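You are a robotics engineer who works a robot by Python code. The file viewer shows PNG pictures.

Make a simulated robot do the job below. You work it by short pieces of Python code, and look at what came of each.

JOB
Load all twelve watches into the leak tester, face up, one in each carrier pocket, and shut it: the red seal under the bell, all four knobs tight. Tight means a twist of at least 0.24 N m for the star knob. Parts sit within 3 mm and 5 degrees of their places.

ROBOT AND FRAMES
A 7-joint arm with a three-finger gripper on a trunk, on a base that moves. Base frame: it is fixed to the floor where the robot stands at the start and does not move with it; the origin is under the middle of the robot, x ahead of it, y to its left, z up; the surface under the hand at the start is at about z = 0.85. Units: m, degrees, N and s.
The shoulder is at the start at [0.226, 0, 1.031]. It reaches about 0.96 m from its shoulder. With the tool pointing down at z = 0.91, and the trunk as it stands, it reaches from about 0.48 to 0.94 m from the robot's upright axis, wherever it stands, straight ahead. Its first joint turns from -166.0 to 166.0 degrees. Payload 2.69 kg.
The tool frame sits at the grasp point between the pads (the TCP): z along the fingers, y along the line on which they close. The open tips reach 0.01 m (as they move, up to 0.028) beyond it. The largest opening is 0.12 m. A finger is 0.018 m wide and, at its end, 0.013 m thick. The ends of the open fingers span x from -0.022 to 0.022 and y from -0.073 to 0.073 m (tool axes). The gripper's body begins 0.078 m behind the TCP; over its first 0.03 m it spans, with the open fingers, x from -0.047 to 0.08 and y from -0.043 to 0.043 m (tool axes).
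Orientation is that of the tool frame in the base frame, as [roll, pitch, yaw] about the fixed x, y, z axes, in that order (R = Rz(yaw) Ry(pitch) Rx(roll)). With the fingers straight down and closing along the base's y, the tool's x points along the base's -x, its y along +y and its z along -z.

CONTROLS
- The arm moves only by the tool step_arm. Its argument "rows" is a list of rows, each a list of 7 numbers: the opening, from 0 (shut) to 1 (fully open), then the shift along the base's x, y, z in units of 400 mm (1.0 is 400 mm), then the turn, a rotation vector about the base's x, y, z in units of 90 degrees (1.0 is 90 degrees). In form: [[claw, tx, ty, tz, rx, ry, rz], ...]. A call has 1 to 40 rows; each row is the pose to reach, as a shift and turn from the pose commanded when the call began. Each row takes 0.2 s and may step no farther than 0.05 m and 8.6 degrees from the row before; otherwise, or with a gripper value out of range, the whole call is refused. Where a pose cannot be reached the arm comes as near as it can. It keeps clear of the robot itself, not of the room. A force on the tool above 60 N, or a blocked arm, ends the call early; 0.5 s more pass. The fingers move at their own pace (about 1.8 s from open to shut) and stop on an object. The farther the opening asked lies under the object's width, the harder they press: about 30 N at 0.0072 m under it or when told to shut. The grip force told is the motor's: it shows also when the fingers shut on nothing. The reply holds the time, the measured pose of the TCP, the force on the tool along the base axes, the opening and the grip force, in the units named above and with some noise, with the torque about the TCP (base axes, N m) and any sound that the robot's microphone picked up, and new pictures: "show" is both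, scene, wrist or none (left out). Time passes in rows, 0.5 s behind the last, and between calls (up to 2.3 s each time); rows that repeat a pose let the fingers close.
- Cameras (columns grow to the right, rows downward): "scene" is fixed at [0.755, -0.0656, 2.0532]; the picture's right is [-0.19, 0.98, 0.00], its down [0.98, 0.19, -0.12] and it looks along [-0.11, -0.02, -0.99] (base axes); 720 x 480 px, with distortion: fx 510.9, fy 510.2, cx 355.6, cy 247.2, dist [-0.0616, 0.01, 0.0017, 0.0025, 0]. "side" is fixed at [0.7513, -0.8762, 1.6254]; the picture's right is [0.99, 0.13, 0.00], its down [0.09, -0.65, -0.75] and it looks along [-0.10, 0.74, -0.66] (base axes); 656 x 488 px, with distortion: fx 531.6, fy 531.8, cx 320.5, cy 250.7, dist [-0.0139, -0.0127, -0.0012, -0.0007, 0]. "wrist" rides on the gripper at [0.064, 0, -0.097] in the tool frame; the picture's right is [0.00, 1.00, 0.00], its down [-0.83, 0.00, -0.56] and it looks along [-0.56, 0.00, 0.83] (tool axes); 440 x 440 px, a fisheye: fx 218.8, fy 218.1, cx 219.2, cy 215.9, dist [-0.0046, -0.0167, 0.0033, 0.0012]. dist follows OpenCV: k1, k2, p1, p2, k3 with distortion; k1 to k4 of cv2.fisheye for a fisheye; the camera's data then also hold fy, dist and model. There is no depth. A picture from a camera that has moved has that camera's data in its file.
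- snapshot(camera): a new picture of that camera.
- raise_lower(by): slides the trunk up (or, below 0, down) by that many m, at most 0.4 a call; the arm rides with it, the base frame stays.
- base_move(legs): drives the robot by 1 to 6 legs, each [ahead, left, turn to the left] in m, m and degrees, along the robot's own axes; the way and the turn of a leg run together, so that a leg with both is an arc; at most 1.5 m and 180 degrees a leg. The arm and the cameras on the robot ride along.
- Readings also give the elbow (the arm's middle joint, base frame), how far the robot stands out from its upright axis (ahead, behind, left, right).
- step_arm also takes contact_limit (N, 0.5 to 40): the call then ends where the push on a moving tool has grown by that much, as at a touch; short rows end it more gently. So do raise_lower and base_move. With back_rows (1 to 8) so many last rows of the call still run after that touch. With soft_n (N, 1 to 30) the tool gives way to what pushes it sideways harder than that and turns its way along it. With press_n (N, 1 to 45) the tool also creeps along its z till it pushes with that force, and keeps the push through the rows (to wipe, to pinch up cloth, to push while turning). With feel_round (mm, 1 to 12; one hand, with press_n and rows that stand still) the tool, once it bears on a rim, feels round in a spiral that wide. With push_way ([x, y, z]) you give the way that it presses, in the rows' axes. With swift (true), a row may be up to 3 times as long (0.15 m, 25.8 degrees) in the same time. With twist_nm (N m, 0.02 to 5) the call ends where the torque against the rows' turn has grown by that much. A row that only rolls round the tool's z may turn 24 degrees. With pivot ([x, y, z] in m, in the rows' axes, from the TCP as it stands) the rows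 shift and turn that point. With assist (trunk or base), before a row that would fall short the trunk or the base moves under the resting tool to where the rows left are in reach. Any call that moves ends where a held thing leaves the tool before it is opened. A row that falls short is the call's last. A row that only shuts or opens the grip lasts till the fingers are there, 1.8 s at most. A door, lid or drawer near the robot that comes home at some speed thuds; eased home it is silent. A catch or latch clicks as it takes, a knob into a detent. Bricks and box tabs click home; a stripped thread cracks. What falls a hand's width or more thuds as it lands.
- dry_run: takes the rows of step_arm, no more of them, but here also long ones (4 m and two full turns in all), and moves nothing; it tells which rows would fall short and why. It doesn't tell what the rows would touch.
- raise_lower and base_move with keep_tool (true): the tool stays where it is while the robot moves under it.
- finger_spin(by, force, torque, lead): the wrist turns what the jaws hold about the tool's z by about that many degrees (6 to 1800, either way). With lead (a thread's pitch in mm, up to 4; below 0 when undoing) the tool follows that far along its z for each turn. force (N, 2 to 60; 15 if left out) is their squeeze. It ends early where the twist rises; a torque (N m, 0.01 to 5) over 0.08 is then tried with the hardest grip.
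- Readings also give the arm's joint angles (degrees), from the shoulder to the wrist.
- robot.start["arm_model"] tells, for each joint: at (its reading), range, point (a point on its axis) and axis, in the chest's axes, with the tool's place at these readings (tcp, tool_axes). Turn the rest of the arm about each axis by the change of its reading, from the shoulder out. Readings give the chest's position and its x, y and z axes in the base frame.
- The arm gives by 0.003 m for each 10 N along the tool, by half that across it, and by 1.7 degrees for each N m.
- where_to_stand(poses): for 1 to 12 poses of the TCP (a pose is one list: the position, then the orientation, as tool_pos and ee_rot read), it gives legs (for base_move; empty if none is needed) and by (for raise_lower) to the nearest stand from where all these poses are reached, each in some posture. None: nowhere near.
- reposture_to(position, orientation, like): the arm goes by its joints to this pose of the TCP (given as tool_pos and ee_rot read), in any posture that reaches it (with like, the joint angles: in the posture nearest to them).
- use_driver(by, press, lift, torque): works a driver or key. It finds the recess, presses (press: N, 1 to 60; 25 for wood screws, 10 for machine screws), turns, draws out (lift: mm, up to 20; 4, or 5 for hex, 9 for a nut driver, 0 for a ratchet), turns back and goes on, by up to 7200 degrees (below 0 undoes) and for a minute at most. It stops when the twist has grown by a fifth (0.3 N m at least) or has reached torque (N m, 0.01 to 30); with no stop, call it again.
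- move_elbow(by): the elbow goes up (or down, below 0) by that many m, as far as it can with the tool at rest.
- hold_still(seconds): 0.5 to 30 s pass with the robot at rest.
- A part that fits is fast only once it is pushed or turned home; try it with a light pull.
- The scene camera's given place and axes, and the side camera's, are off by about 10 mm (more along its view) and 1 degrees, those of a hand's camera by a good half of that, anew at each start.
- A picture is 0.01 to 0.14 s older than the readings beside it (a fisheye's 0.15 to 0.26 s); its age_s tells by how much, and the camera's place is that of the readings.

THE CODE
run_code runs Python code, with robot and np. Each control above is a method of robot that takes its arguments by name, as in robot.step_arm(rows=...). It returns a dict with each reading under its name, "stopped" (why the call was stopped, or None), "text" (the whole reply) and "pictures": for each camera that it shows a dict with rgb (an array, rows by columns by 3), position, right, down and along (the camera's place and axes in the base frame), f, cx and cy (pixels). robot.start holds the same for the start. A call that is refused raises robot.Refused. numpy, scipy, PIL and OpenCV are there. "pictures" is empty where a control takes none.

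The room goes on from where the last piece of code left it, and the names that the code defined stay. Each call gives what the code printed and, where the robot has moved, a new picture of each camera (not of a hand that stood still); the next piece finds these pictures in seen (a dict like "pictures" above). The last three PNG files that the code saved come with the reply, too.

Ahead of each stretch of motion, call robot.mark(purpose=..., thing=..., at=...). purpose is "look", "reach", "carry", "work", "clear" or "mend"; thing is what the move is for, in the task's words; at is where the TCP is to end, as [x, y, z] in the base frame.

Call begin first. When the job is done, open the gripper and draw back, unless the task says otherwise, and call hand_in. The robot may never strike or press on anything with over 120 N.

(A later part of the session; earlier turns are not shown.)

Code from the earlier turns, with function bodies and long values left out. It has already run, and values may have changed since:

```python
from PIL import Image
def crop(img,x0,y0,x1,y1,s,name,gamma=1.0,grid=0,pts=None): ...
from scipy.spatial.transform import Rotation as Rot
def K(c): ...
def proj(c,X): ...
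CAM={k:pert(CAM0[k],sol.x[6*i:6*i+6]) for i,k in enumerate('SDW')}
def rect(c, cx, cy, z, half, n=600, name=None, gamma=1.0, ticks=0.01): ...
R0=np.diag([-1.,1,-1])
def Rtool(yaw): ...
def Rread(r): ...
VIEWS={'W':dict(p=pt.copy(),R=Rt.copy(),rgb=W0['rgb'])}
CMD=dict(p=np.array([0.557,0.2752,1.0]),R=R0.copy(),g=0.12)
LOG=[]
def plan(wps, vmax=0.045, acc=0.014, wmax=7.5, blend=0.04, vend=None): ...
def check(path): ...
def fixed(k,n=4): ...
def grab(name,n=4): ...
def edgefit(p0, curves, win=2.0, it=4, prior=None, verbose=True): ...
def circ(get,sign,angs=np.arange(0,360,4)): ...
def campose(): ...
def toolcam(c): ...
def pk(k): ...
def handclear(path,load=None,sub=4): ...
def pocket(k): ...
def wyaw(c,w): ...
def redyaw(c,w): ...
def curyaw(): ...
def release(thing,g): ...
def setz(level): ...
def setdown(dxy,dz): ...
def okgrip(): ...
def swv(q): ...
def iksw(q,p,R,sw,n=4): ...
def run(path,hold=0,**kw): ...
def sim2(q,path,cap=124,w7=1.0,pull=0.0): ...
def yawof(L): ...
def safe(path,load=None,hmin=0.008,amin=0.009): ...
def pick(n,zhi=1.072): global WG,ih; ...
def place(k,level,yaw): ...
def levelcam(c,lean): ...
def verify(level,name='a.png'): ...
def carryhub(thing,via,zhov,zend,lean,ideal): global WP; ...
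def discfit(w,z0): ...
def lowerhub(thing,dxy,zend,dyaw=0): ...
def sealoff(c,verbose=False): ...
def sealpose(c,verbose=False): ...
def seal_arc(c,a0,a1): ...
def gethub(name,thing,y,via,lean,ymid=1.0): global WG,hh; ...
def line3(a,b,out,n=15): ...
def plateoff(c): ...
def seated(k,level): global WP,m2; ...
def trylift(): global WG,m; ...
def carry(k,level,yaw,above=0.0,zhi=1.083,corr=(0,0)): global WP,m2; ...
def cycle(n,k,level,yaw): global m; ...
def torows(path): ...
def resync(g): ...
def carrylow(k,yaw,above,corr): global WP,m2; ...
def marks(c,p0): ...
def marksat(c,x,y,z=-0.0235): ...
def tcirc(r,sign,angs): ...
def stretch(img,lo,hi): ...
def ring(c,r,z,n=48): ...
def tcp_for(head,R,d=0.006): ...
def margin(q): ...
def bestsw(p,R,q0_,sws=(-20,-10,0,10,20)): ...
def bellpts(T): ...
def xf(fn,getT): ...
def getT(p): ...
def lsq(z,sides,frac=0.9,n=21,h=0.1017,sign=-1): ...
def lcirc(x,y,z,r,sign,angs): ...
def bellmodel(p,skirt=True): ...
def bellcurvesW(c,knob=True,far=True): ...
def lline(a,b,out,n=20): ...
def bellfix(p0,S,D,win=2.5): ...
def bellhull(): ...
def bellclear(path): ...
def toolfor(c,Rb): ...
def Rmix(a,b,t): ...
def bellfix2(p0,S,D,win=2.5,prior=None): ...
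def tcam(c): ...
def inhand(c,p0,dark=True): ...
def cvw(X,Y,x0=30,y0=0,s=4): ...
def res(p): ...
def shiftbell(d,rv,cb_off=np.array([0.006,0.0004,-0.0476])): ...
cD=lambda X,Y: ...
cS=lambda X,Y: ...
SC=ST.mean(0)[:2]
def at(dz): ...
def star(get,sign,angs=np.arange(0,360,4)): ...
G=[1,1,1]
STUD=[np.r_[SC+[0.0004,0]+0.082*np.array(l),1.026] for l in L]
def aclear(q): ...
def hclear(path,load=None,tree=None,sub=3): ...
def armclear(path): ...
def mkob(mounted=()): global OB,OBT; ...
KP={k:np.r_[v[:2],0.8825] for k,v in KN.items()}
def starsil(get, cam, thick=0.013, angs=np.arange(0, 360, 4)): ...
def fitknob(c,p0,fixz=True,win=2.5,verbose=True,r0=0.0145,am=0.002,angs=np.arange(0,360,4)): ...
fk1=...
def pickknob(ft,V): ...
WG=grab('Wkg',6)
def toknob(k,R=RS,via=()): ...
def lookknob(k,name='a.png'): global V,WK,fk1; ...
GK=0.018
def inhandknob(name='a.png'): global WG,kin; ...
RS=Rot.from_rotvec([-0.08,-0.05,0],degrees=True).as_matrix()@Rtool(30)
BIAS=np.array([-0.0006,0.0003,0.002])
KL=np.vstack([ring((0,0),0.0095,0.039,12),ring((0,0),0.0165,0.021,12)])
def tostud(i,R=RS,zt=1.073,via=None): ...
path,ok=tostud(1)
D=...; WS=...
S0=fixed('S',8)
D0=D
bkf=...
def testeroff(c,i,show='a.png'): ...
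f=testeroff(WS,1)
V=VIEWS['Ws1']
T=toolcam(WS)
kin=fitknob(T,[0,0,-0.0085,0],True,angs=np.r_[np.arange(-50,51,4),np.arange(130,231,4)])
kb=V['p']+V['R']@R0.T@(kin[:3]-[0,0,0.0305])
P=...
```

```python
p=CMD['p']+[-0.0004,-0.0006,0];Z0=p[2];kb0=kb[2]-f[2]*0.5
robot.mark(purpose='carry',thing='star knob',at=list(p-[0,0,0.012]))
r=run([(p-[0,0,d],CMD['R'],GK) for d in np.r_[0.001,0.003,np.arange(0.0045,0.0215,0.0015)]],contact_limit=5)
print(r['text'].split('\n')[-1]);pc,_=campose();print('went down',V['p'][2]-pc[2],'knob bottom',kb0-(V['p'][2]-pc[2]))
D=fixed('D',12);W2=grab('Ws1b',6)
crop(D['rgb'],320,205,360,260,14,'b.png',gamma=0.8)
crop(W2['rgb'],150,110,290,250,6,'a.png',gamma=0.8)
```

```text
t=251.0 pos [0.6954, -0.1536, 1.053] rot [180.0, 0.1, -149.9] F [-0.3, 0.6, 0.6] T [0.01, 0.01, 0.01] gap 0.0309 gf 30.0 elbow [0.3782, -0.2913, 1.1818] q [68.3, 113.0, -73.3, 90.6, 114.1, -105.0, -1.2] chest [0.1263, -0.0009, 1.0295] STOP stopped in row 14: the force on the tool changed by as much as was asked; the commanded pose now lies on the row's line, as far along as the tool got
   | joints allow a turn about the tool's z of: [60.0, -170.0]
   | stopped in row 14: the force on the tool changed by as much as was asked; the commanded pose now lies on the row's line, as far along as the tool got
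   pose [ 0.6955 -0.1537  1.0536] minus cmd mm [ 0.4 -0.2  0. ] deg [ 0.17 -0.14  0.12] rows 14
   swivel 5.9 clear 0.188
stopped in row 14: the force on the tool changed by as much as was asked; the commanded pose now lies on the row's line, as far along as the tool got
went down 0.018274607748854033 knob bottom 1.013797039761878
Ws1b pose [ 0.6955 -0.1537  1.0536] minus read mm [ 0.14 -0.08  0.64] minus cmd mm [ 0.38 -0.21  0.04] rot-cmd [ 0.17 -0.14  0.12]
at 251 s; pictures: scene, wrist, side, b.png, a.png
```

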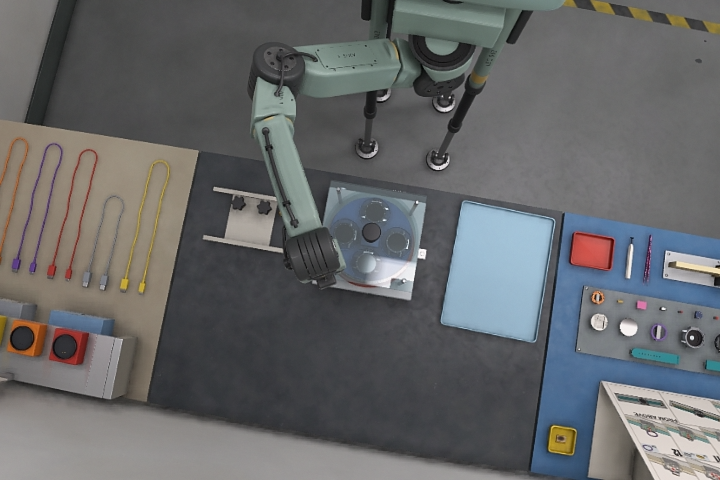

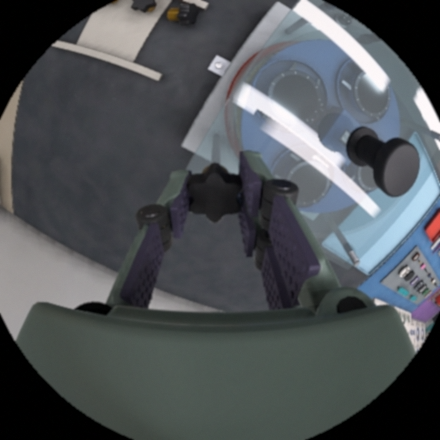

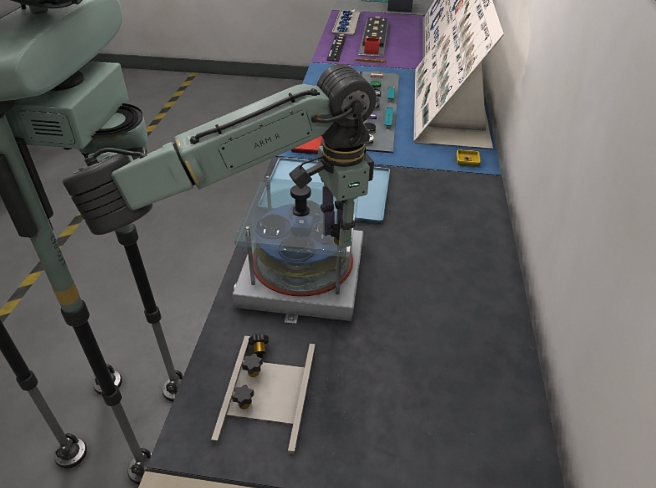

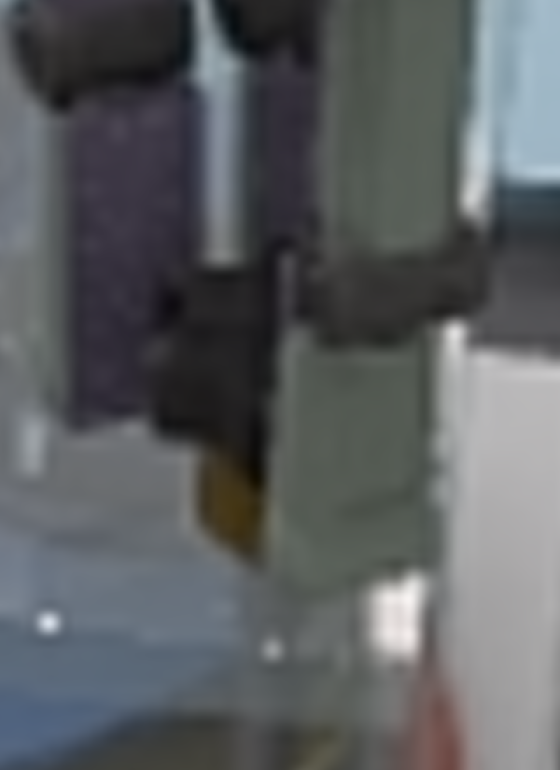

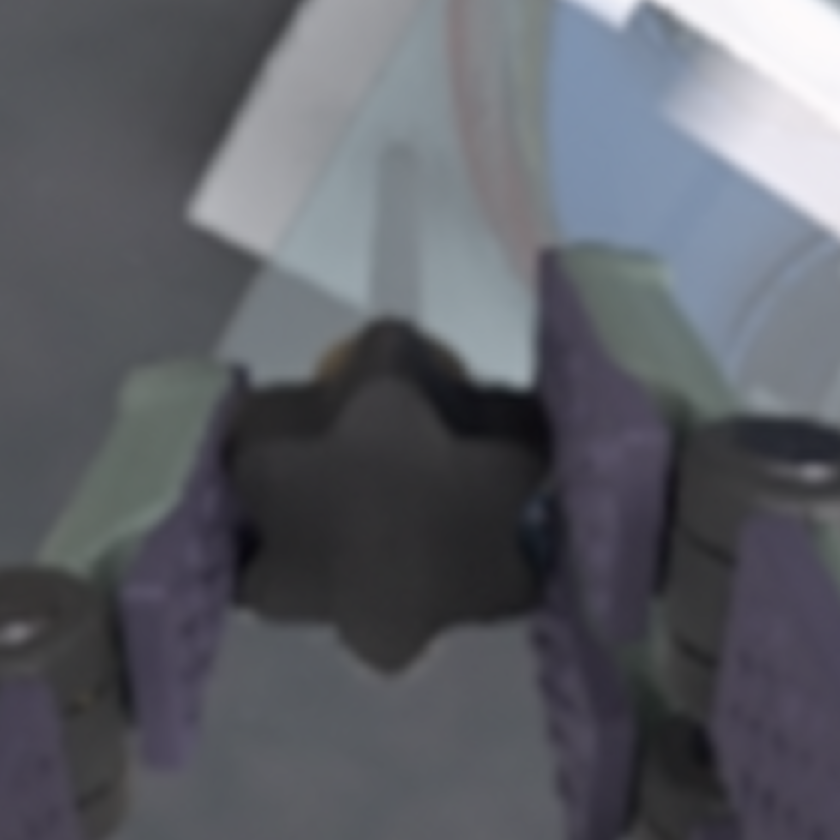

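```python
robot.mark(purpose='work',thing='star knob',at=list(CMD['p']-[0,0,0.003]))
r=robot.finger_spin(by=1440,force=20,torque=0.33,lead=1.25);LAST=r;LOG.append({k:v for k,v in r.items() if k!='pictures'})
print(r['text']);print([k for k in r])
pc,Rc=campose();print(pc,Rot.from_matrix(Rc@R0.T).as_rotvec(degrees=True))
D=fixed('D',12);W2=grab('Ws1c',6)
crop(D['rgb'],320,205,360,260,14,'b.png',gamma=0.8)
crop(W2['rgb'],150,110,290,250,6,'a.png',gamma=0.8)
```

```text
clock: 314.3
tool_pos: [0.694, -0.1529, 1.0497]
ee_rot: [-179.5, -0.1, 169.8]
force: [1.1, -1.0, 0.1]
mean force: [-0.17, -0.21, 0.04]
torque: [0.02, 0.01, -0.02]
finger_gap: 0.0455
grasp_force: 0.0
joint angles: [64.2, 102.8, -64.2, 91.2, 104.3, -115.3, 43.2]
elbow: [0.4057, -0.2977, 1.1259]
trunk travel left (down, up): [-0.608, 0.005]
robot x, y, heading: [-0.0013, -0.0004, 0.1]
stands out: [0.746, 0.306, 0.306, 0.364]
chest position: [0.1263, -0.0009, 1.0294]
chest axes: [[1.0, 0.0, 0.0], [0.0, 1.0, 0.0], [0.0, 0.0, 1.0]]
fingers rolled: 941.0
strokes: 7
['stopped', 'text', 'clock', 'tool_pos', 'ee_rot', 'force', 'mean force', 'torque', 'finger_gap', 'grasp_force', 'joint angles', 'elbow', 'trunk travel left (down, up)', 'robot x, y, heading', 'stands out', 'chest position', 'chest axes', 'fingers rolled', 'strokes', 'pictures']
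[ 0.6951 -0.1537  1.0499] [ -0.5711   0.0109 -10.3152]
Ws1c pose [ 0.6951 -0.1537  1.0499] minus read mm [ 1.05 -0.82  0.24] minus cmd mm [-0.1  -0.25 -3.66] rot-cmd [ -0.47  -0.12 -40.32]
at 314 s; pictures: scene, wrist, side, b.png, a.png
```

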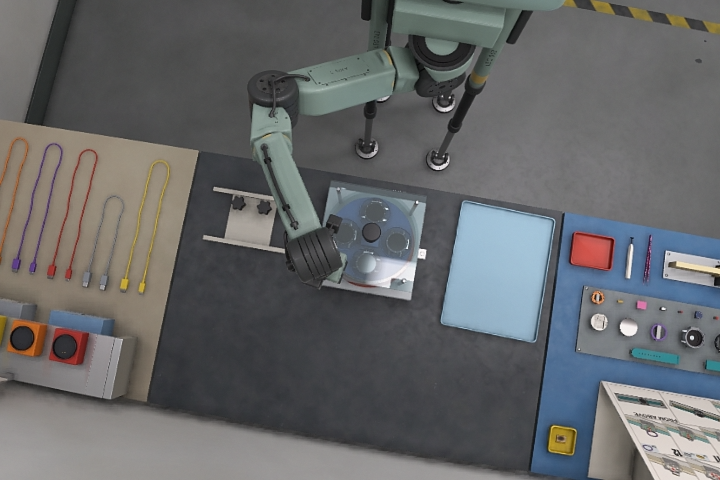

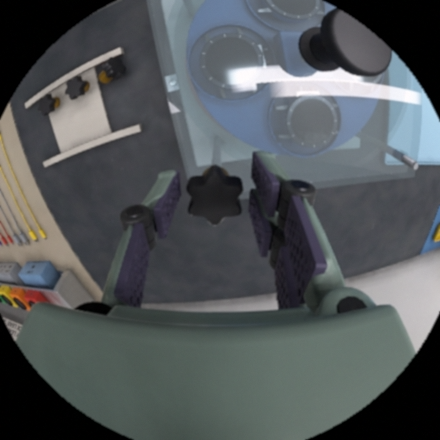

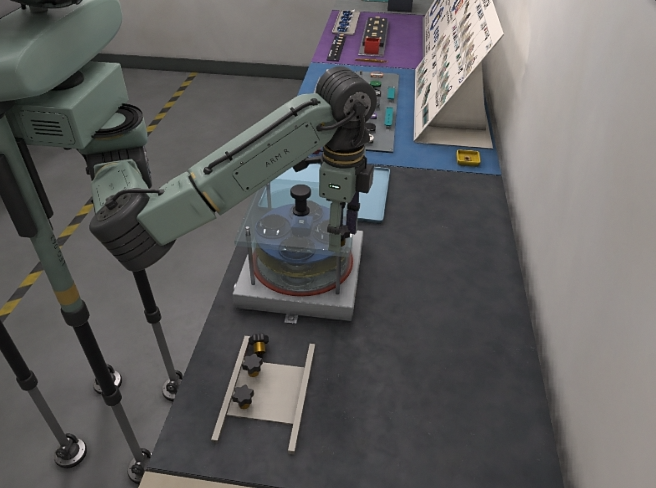

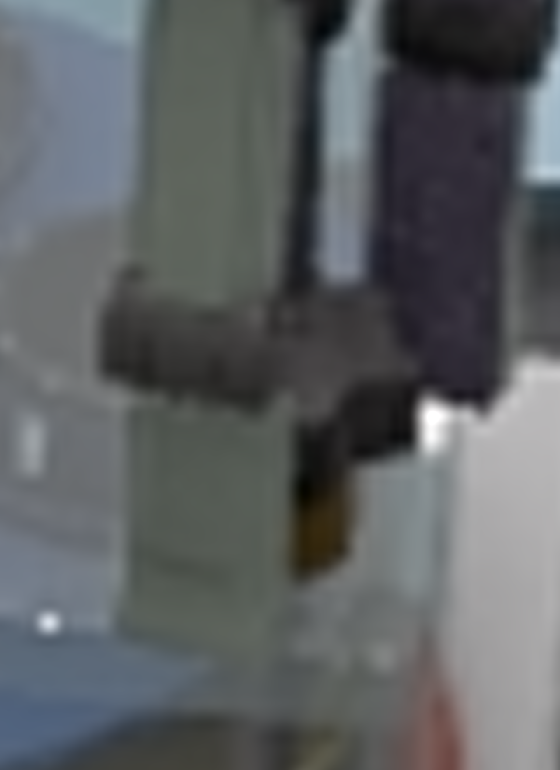

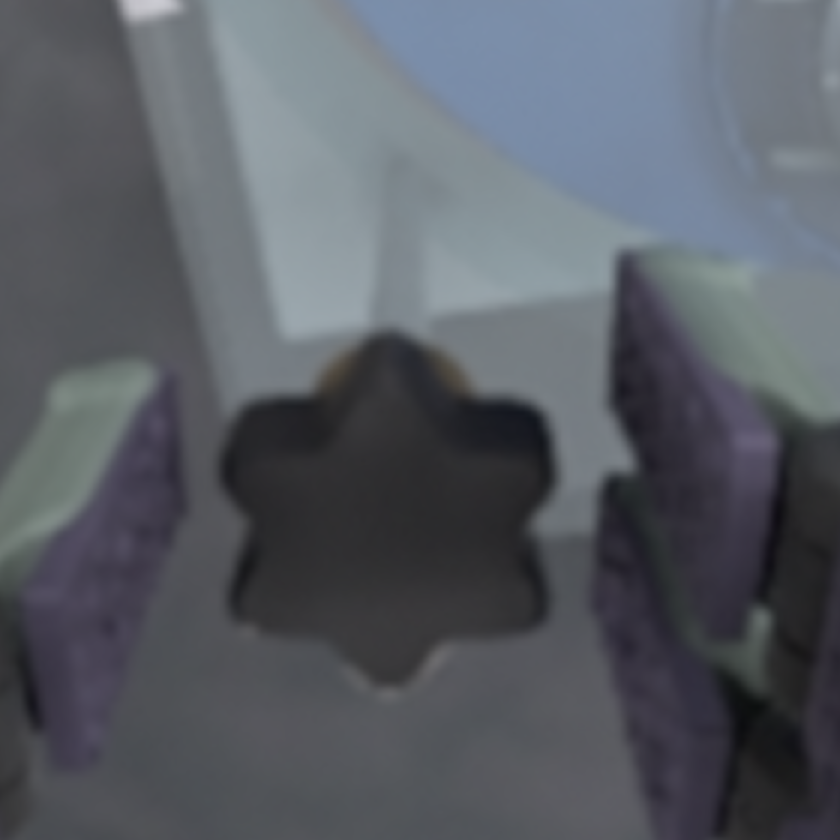

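```python
print(repr(r['stopped']))
T=toolcam(W2)
kf=fitknob(T,[0.0005,-0.0003,-0.0075,0],False);print(np.round(kf[:3]*1000,1),np.degrees(kf[3]))
V=VIEWS['Ws1c'];f=testeroff(W2,1);print('top in world',V['p']+V['R']@R0.T@kf[:3]-f, 'stud',STUD[1])
# before turning
V0=VIEWS['Ws1b'];Wb=CAM['Ws1b'];f0=testeroff(Wb,1);k0=fitknob(toolcam(Wb),[0.0005,-0.0003,-0.0085,0],False,angs=np.r_[np.arange(-50,51,4),np.arange(130,231,4)]);print('before',V0['p']+V0['R']@R0.T@k0[:3]-f0)
P=np.vstack([ring(STUD[1],0.0095,z,36) for z in (1.010,)]+[ring(STUD[1],0.0165,z,36) for z in (1.0405,)])
crop(D['rgb'],322,215,358,258,20,'b.png',gamma=0.7,pts=proj(D,P))
```

```text
None
[ 0.0006 -0.0006 -0.0056 -0.023 ] n [49, 23] mad px [0.35, 0.61]
[ 0.6 -0.6 -5.6] -1.3198815848576928
[ 0.001  -0.0006  0.0013] n [11, 21, 27] mad px [0.5, 0.15, 2.08]
top in world [ 0.6945 -0.1539  1.043 ] stud [ 0.695  -0.1526  1.026 ]
[ 0.0013 -0.002   0.0019] n [33, 21, 27] mad px [0.09, 0.6, 0.19]
[ 0.0007 -0.0005 -0.0084  0.0042] n [26, 17] mad px [0.24, 0.37]
before [ 0.6951 -0.1518  1.0434]
at 314 s; pictures: b.png
```

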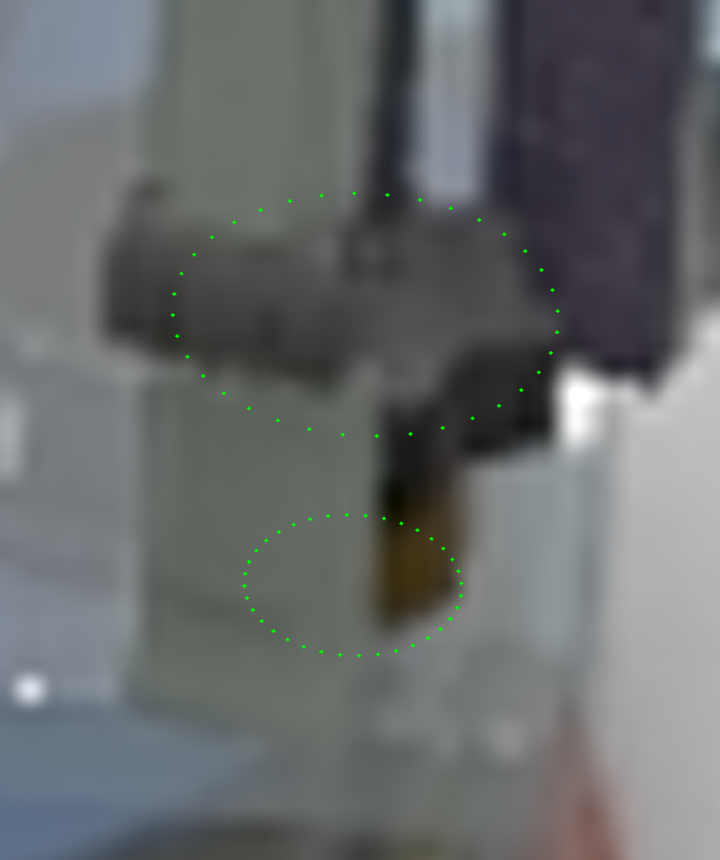

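```python
D=fixed('D',32)
crop(stretch(D['rgb'],20,130),326,222,354,258,26,'b.png',grid=5)
# the lying knob gives the knob's true length
Wd=CAM['Wdrop']
Image.fromarray(np.hstack([rect(Wd,0.568,-0.277,0.860,0.03,750,None,gamma=0.7,ticks=0.005),rect(Wd,0.568,-0.277,0.8635,0.03,750,None,gamma=0.7,ticks=0.005)])).save('a.png')
W2=grab('Ws1c',16)
def toolcrop(c): return crop(stretch(c['rgb'],10,120),175,150,255,235,9,None)
Image.fromarray(np.hstack([toolcrop(Wb),toolcrop(W2)])).save('c.png')
```

```text
Ws1c pose [ 0.6951 -0.1537  1.0499] minus read mm [ 1.05 -0.82  0.24] minus cmd mm [-0.1  -0.25 -3.66] rot-cmd [ -0.47  -0.12 -40.32]
at 314 s; pictures: b.png, a.png, c.png
```

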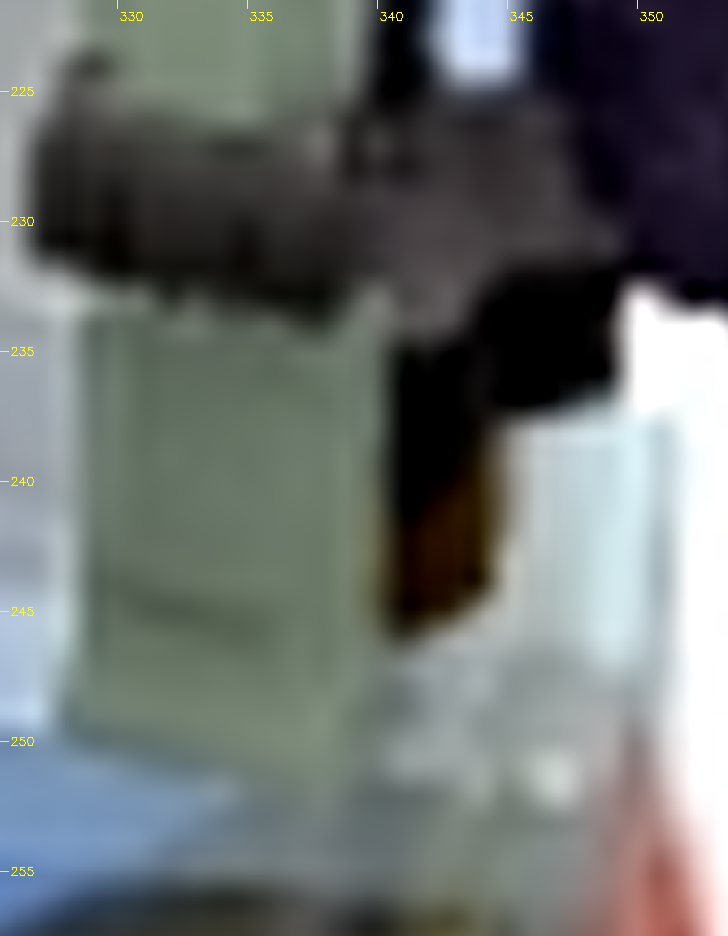

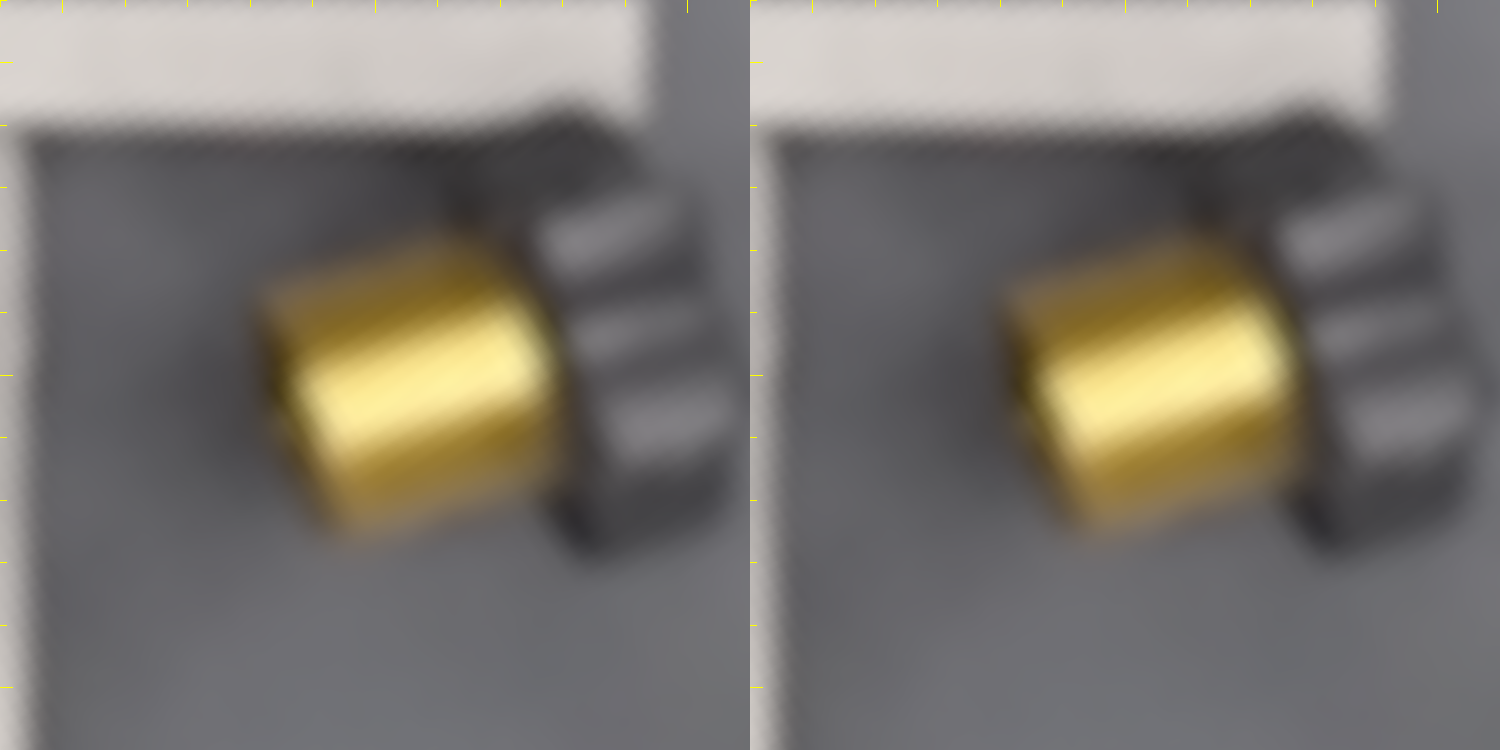

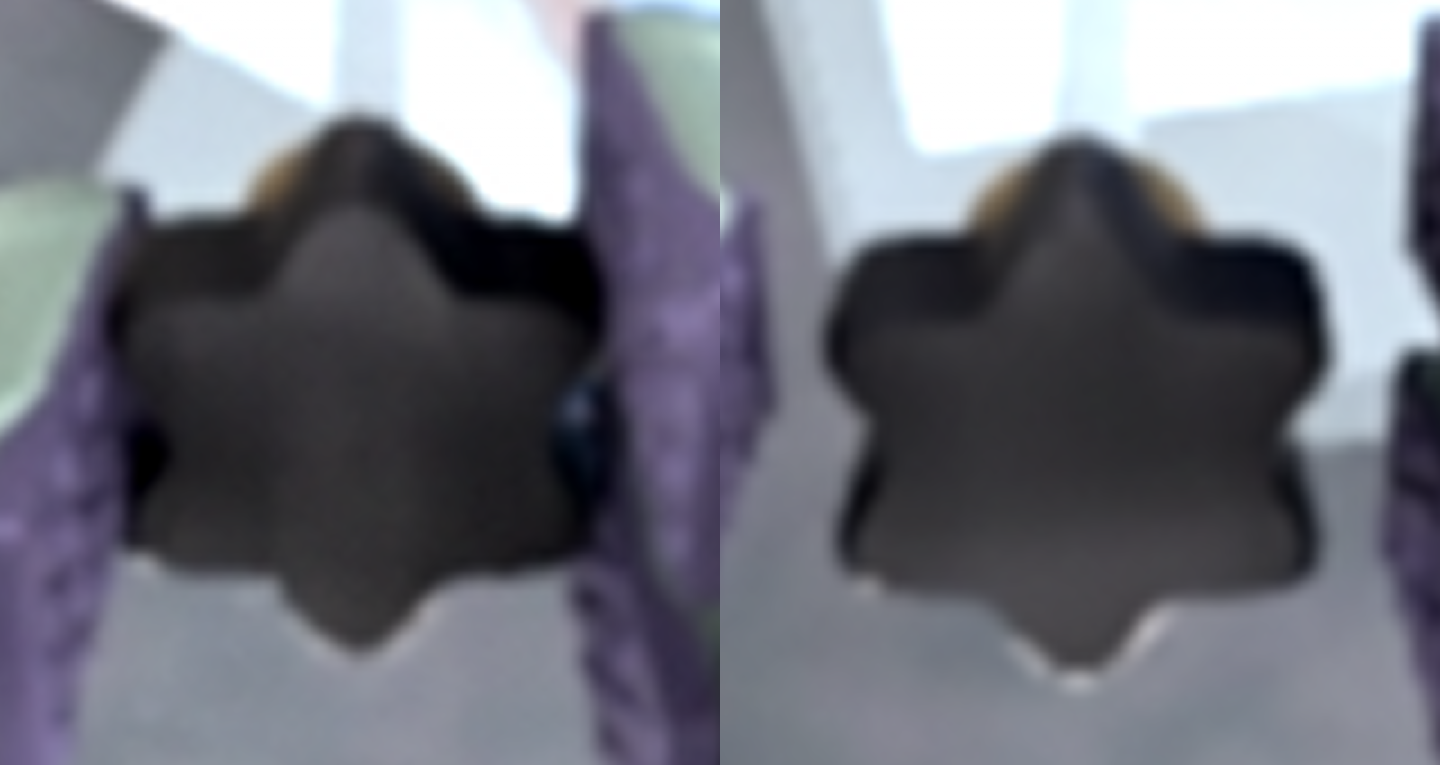

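```python
CMD['p']=CMD['p']-[0,0,0.0034];CMD['R']=Rot.from_euler('z',-40.4,degrees=True).as_matrix()@CMD['R'];CMD['g']=0.0455
p=CMD['p'].copy()
robot.mark(purpose='work',thing='star knob',at=list(p))
run([(p,CMD['R'],GK)],hold=1)
pc0,_=campose()
r=run([(p+[0,0,d],CMD['R'],GK) for d in (0.0007,0.0014,0.002)],hold=2,contact_limit=6)
print(r['text']);W3=grab('Ws1d',8);D=fixed('D',16)
crop(stretch(D['rgb'],20,130),326,222,354,258,20,'b.png',grid=5)
Image.fromarray(np.hstack([toolcrop(W2),toolcrop(W3)])).save('c.png')
```

```text
t=315.5 pos [0.694, -0.1528, 1.0497] rot [-179.5, -0.1, 169.8] F [-0.5, -0.1, 1.1] T [-0.02, 0.04, 0.02] gap 0.0309 gf 30.4 elbow [0.4057, -0.2977, 1.1259] q [64.2, 102.8, -64.2, 91.2, 104.3, -115.3, 43.2] chest [0.1263, -0.0009, 1.0294]  
   | mean force: [0.12, -0.13, 0.09]
   | joints allow a turn about the tool's z of: [130.0, -210.0]
   pose [ 0.6951 -0.1536  1.0499] minus cmd mm [-0.1 -0.1 -0.3] deg [-0.47  0.04  0.08] rows 2
   swivel -9.0 clear 0.146
t=316.7 pos [0.694, -0.1529, 1.0497] rot [-179.5, -0.1, 169.8] F [-0.5, -0.4, -2.3] T [0.03, -0.06, -0.01] gap 0.0309 gf 30.2 elbow [0.3972, -0.2987, 1.1454] q [66.0, 106.4, -67.7, 91.3, 107.7, -111.4, 42.1] chest [0.1264, 0.0007, 1.0305]  
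   | mean force: [-1.59, 0.32, -1.81]
   | joints allow a turn about the tool's z of: [120.0, -210.0]
   pose [ 0.695  -0.1537  1.0499] minus cmd mm [-0.1 -0.2 -2.3] deg [-0.45  0.06  0.08] rows 5
   swivel -3.4 clear 0.162
clock: 316.7
tool_pos: [0.694, -0.1529, 1.0497]
ee_rot: [-179.5, -0.1, 169.8]
force: [-0.5, -0.4, -2.3]
mean force: [-1.59, 0.32, -1.81]
torque: [0.03, -0.06, -0.01]
finger_gap: 0.0309
grasp_force: 30.2
joint angles: [66.0, 106.4, -67.7, 91.3, 107.7, -111.4, 42.1]
elbow: [0.3972, -0.2987, 1.1454]
joints allow a turn about the tool's z of: [120.0, -210.0]
trunk travel left (down, up): [-0.608, 0.005]
robot x, y, heading: [-0.0013, -0.0004, 0.1]
stands out: [0.745, 0.306, 0.306, 0.366]
chest position: [0.1264, 0.0007, 1.0305]
chest axes: [[1.0, 0.0, -0.0003], [0.0, 1.0, 0.0001], [0.0003, -0.0001, 1.0]]
Ws1d pose [ 0.695  -0.1537  1.0499] minus read mm [ 1.04 -0.78  0.23] minus cmd mm [-0.12 -0.21 -2.27] rot-cmd [-0.45  0.06  0.08]
at 317 s; pictures: scene, wrist, side, b.png, c.png
```

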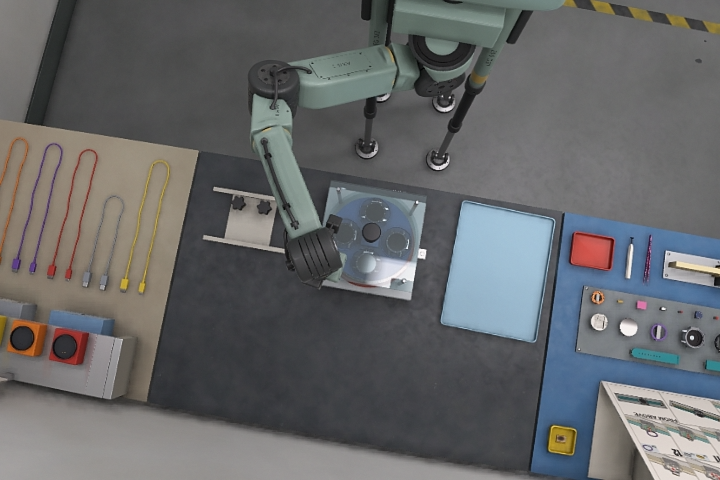

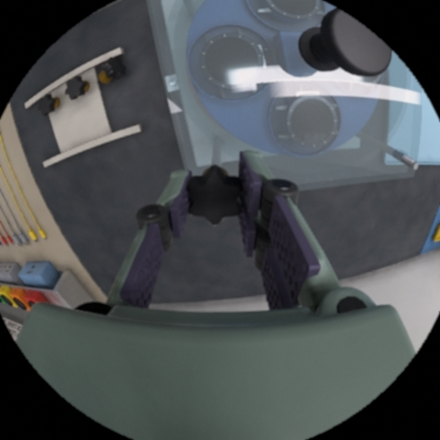

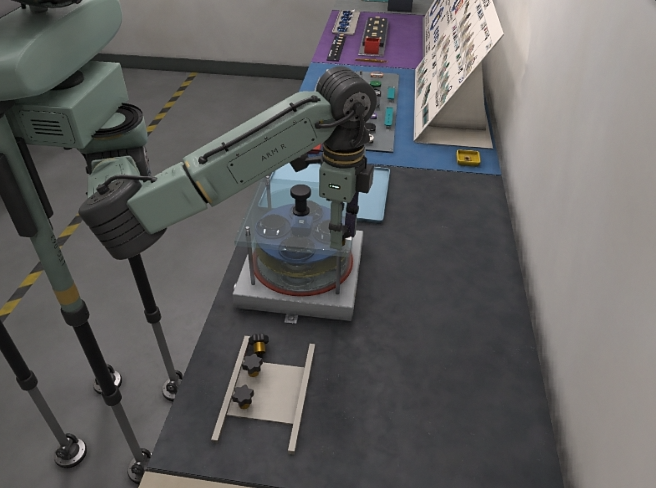

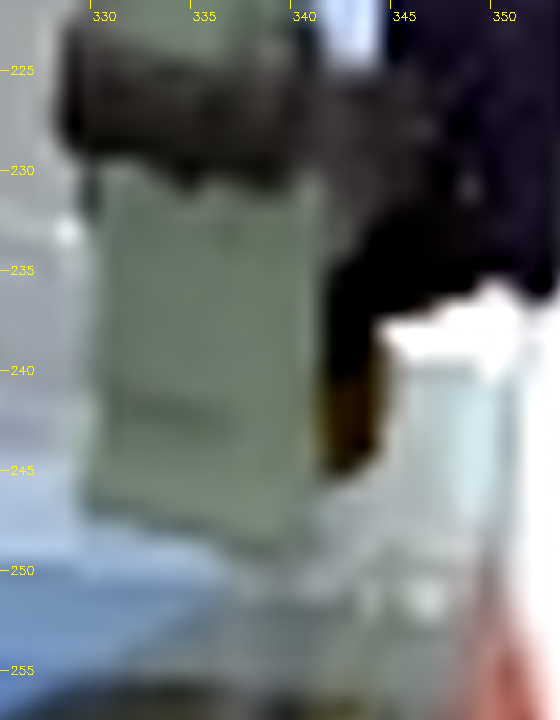

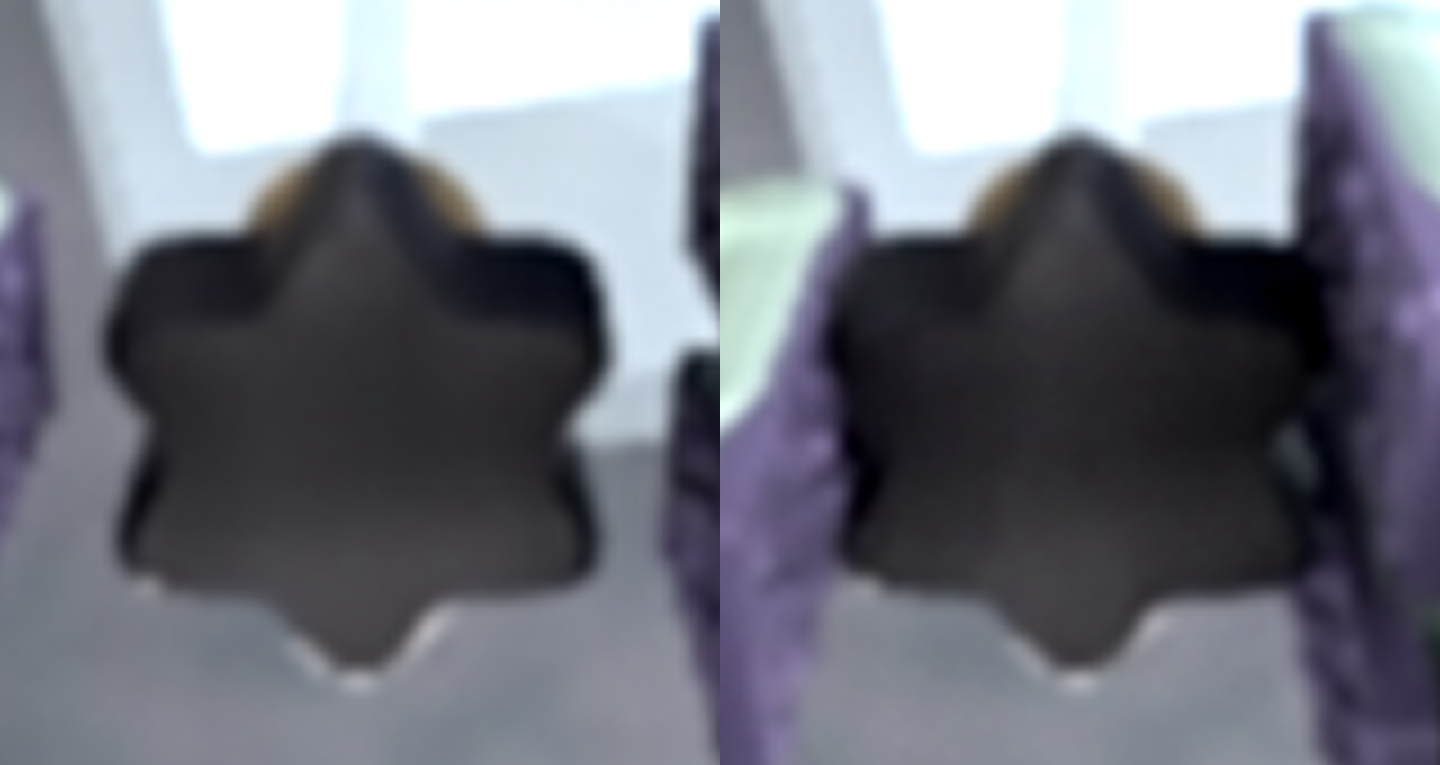

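```python
def spin(by=1440,force=20,torque=0.33,lead=1.0):
    global LAST
    robot.mark(purpose='work',thing='star knob',at=list(CMD['p']-[0,0,0.002]))
    r=robot.finger_spin(by=by,force=force,torque=torque,lead=lead);LAST=r;LOG.append({k:v for k,v in r.items() if k!='pictures'})
    print(r['text'].replace('\n',' | '));pc,Rc=campose();print(pc,Rot.from_matrix(Rc@R0.T).as_rotvec(degrees=True));return r
r=spin()
W4=grab('Ws1e',8);D=fixed('D',16)
kf=fitknob(toolcam(W4),[0.0005,-0.0003,-0.006,0],False);print(np.round(kf[:3]*1000,1),np.degrees(kf[3]))
crop(stretch(D['rgb'],20,130),326,222,354,258,20,'b.png',grid=5)
Image.fromarray(np.hstack([toolcrop(W2),toolcrop(W4)])).save('c.png')
```

```text
clock: 360.5 | tool_pos: [0.6948, -0.1529, 1.048] | ee_rot: [-179.5, -0.9, -132.9] | force: [-0.4, 0.8, -0.8] | mean force: [0.05, -0.07, -0.05] | torque: [0.0, 0.01, -0.03] | finger_gap: 0.0457 | grasp_force: 0.0 | joint angles: [63.7, 101.7, -63.6, 91.3, 103.1, -116.3, -13.8] | elbow: [0.4113, -0.2987, 1.118] | trunk travel left (down, up): [-0.608, 0.005] | robot x, y, heading: [-0.0013, -0.0004, 0.1] | stands out: [0.747, 0.306, 0.306, 0.365] | chest position: [0.1262, 0.0007, 1.0306] | chest axes: [[1.0, 0.0, 0.0], [0.0, 1.0, 0.0], [0.0, 0.0, 1.0]] | fingers rolled: 524.0 | strokes: 6 | stopped: the twist at the wrist rose to the torque asked for
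[ 0.6949 -0.1524  1.049 ] [-0.7713  0.6559 46.9955]
Ws1e pose [ 0.6949 -0.1524  1.049 ] minus read mm [0.08 0.53 1.01] minus cmd mm [-0.27  1.11 -3.19] rot-cmd [-0.63  0.77 57.39]
[-0.0003 -0.0005 -0.0047 -0.0211] n [46, 26] mad px [0.39, 0.8]
[-0.3 -0.5 -4.7] -1.2062874913052628
at 361 s; pictures: scene, wrist, side, b.png, c.png
```

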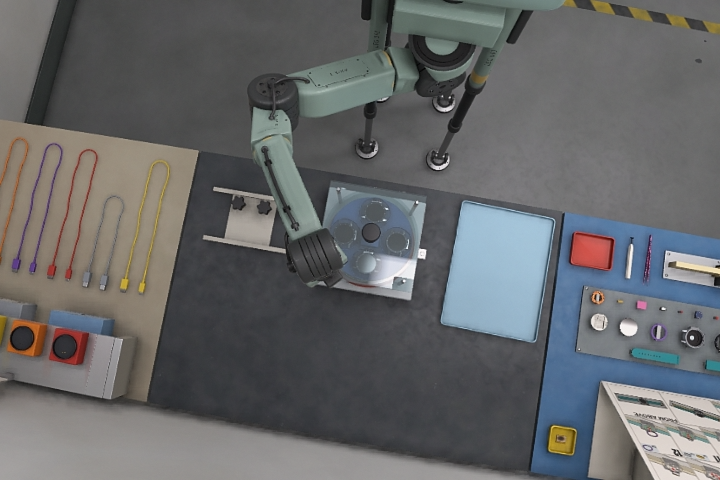

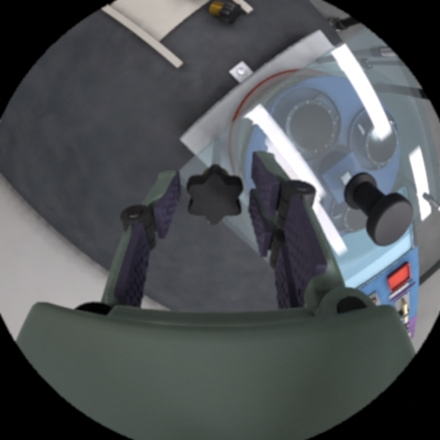

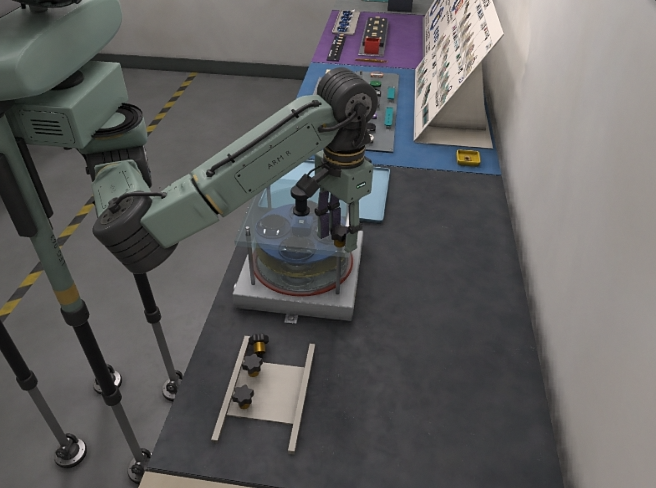

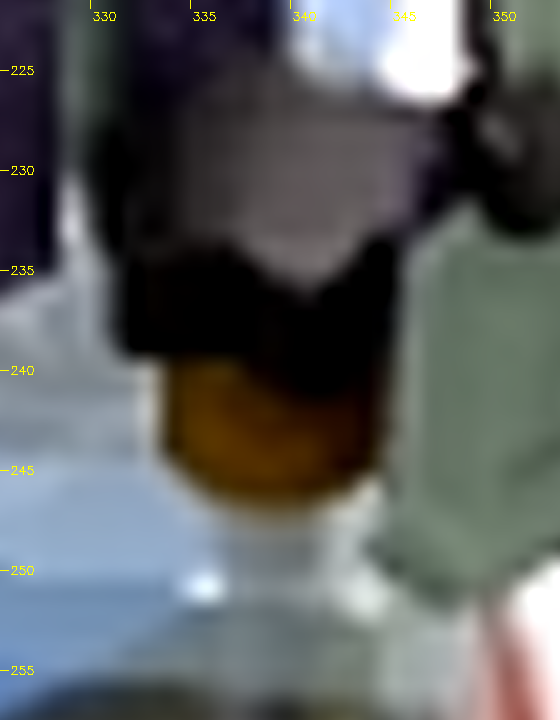

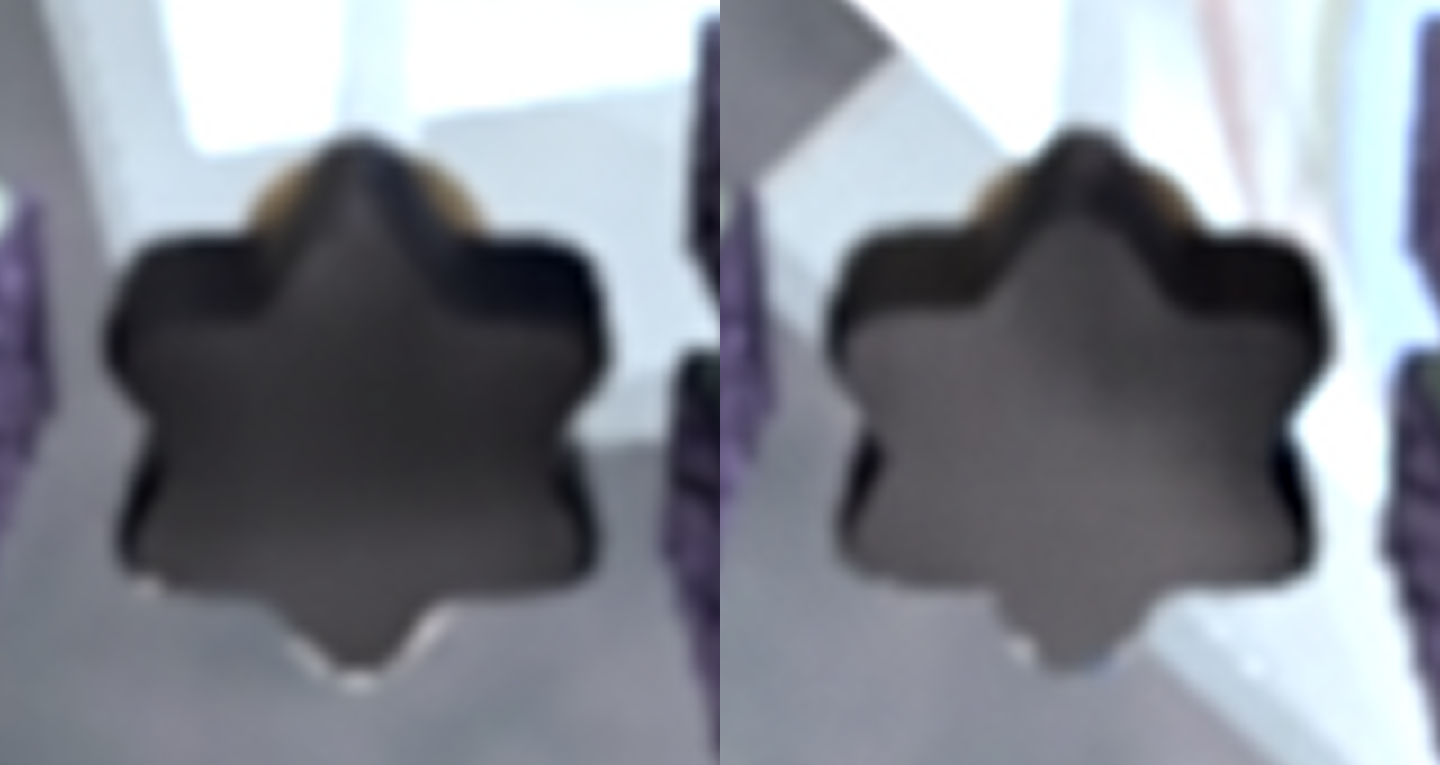

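```python
def sync(g):
    pc,Rc=campose();pr=np.array(LAST['tool_pos'])+[-0.0003,0.0002,0.0012]
    CMD['p']=0.5*(pc+pr)-np.array([-0.0003,0.0002,0.0012]);CMD['R']=Rot.from_matrix([Rc,Rc,Rread(LAST)]).mean().as_matrix();CMD['g']=g
sync(0.0455);mkob([1]);BIAS=np.array([-0.0003,0.0002,0.0012]);RS=Rtool(30)
def leave(k,R=RS):
    p=CMD['p'].copy();hv=KP[k]+[0,-0.0005,0.04]-BIAS;d=hv[:2]-p[:2]
    t=((SC[1]-0.1017-0.06)-p[1])/d[1]
    via=[(np.r_[p[:2],1.096],None,0.0455,0.018),(np.r_[p[:2]+t*d,1.09],Rmix(CMD['R'],R,0.6),0.045,0.06)]
    return toknob(k,R,via)
def toknob(k,R=RS,via=()):
    hv=KP[k]+[0,-0.0005,0.04]-BIAS
    path=plan(list(via)+[(hv+[0,0,0.035],R,0.044,0.035),(hv,R,0.044)],vend=0.008)
    hc=hclear(path);print(hc,armclear(path));return path,check(path) and hc[3:].min()>0.012 and hc.min()>0.004
path,ok=leave('k--')
if ok:
    robot.mark(purpose='reach',thing='star knob',at=list(KP['k--']+[0,0,0.0075]))
    run(path,hold=1);lookknob('k--')
```

```text
[0.006 0.006 0.013 0.022 0.038 0.053 0.077 0.101 0.13  0.152 0.166 0.169 0.17 ] (np.float64(0.133), np.float64(1.0), array([  96.,   93.,  -75.,   95.,   95., -105.,  -30.]))
13 every row is in reach
t=363.5 pos [0.5724, -0.3957, 0.9211] rot [-179.8, -0.2, -149.7] F [-0.4, 0.6, -0.2] T [0.0, 0.0, -0.01] gap 0.0447 gf 0.2 elbow [0.2159, -0.3549, 1.1084] q [97.2, 101.1, -82.0, 94.8, 101.6, -97.0, -31.2] chest [0.1268, -0.0001, 1.0318]  
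   | joints allow a turn about the tool's z of: [150.0, -140.0]
   pose [ 0.5719 -0.3932  0.9224] minus cmd mm [-0.5 -0.3  1.1] deg [-0.27  0.07  0.23] rows 14
   swivel 2.9 clear 0.211
Wk pose [ 0.5719 -0.3932  0.9224] minus read mm [-0.45  2.53  1.28] minus cmd mm [-0.53 -0.32  1.08] rot-cmd [-0.27  0.07  0.23]
[ 0.5717 -0.392   0.8825  0.5238] n [48, 20] mad px [0.32, 0.34]
k-- [-0.5  0.1  0. ] 30.009873690790545 in tool [-0.0005  0.0012  0.0399]
at 364 s; pictures: scene, wrist, side, a.png
```

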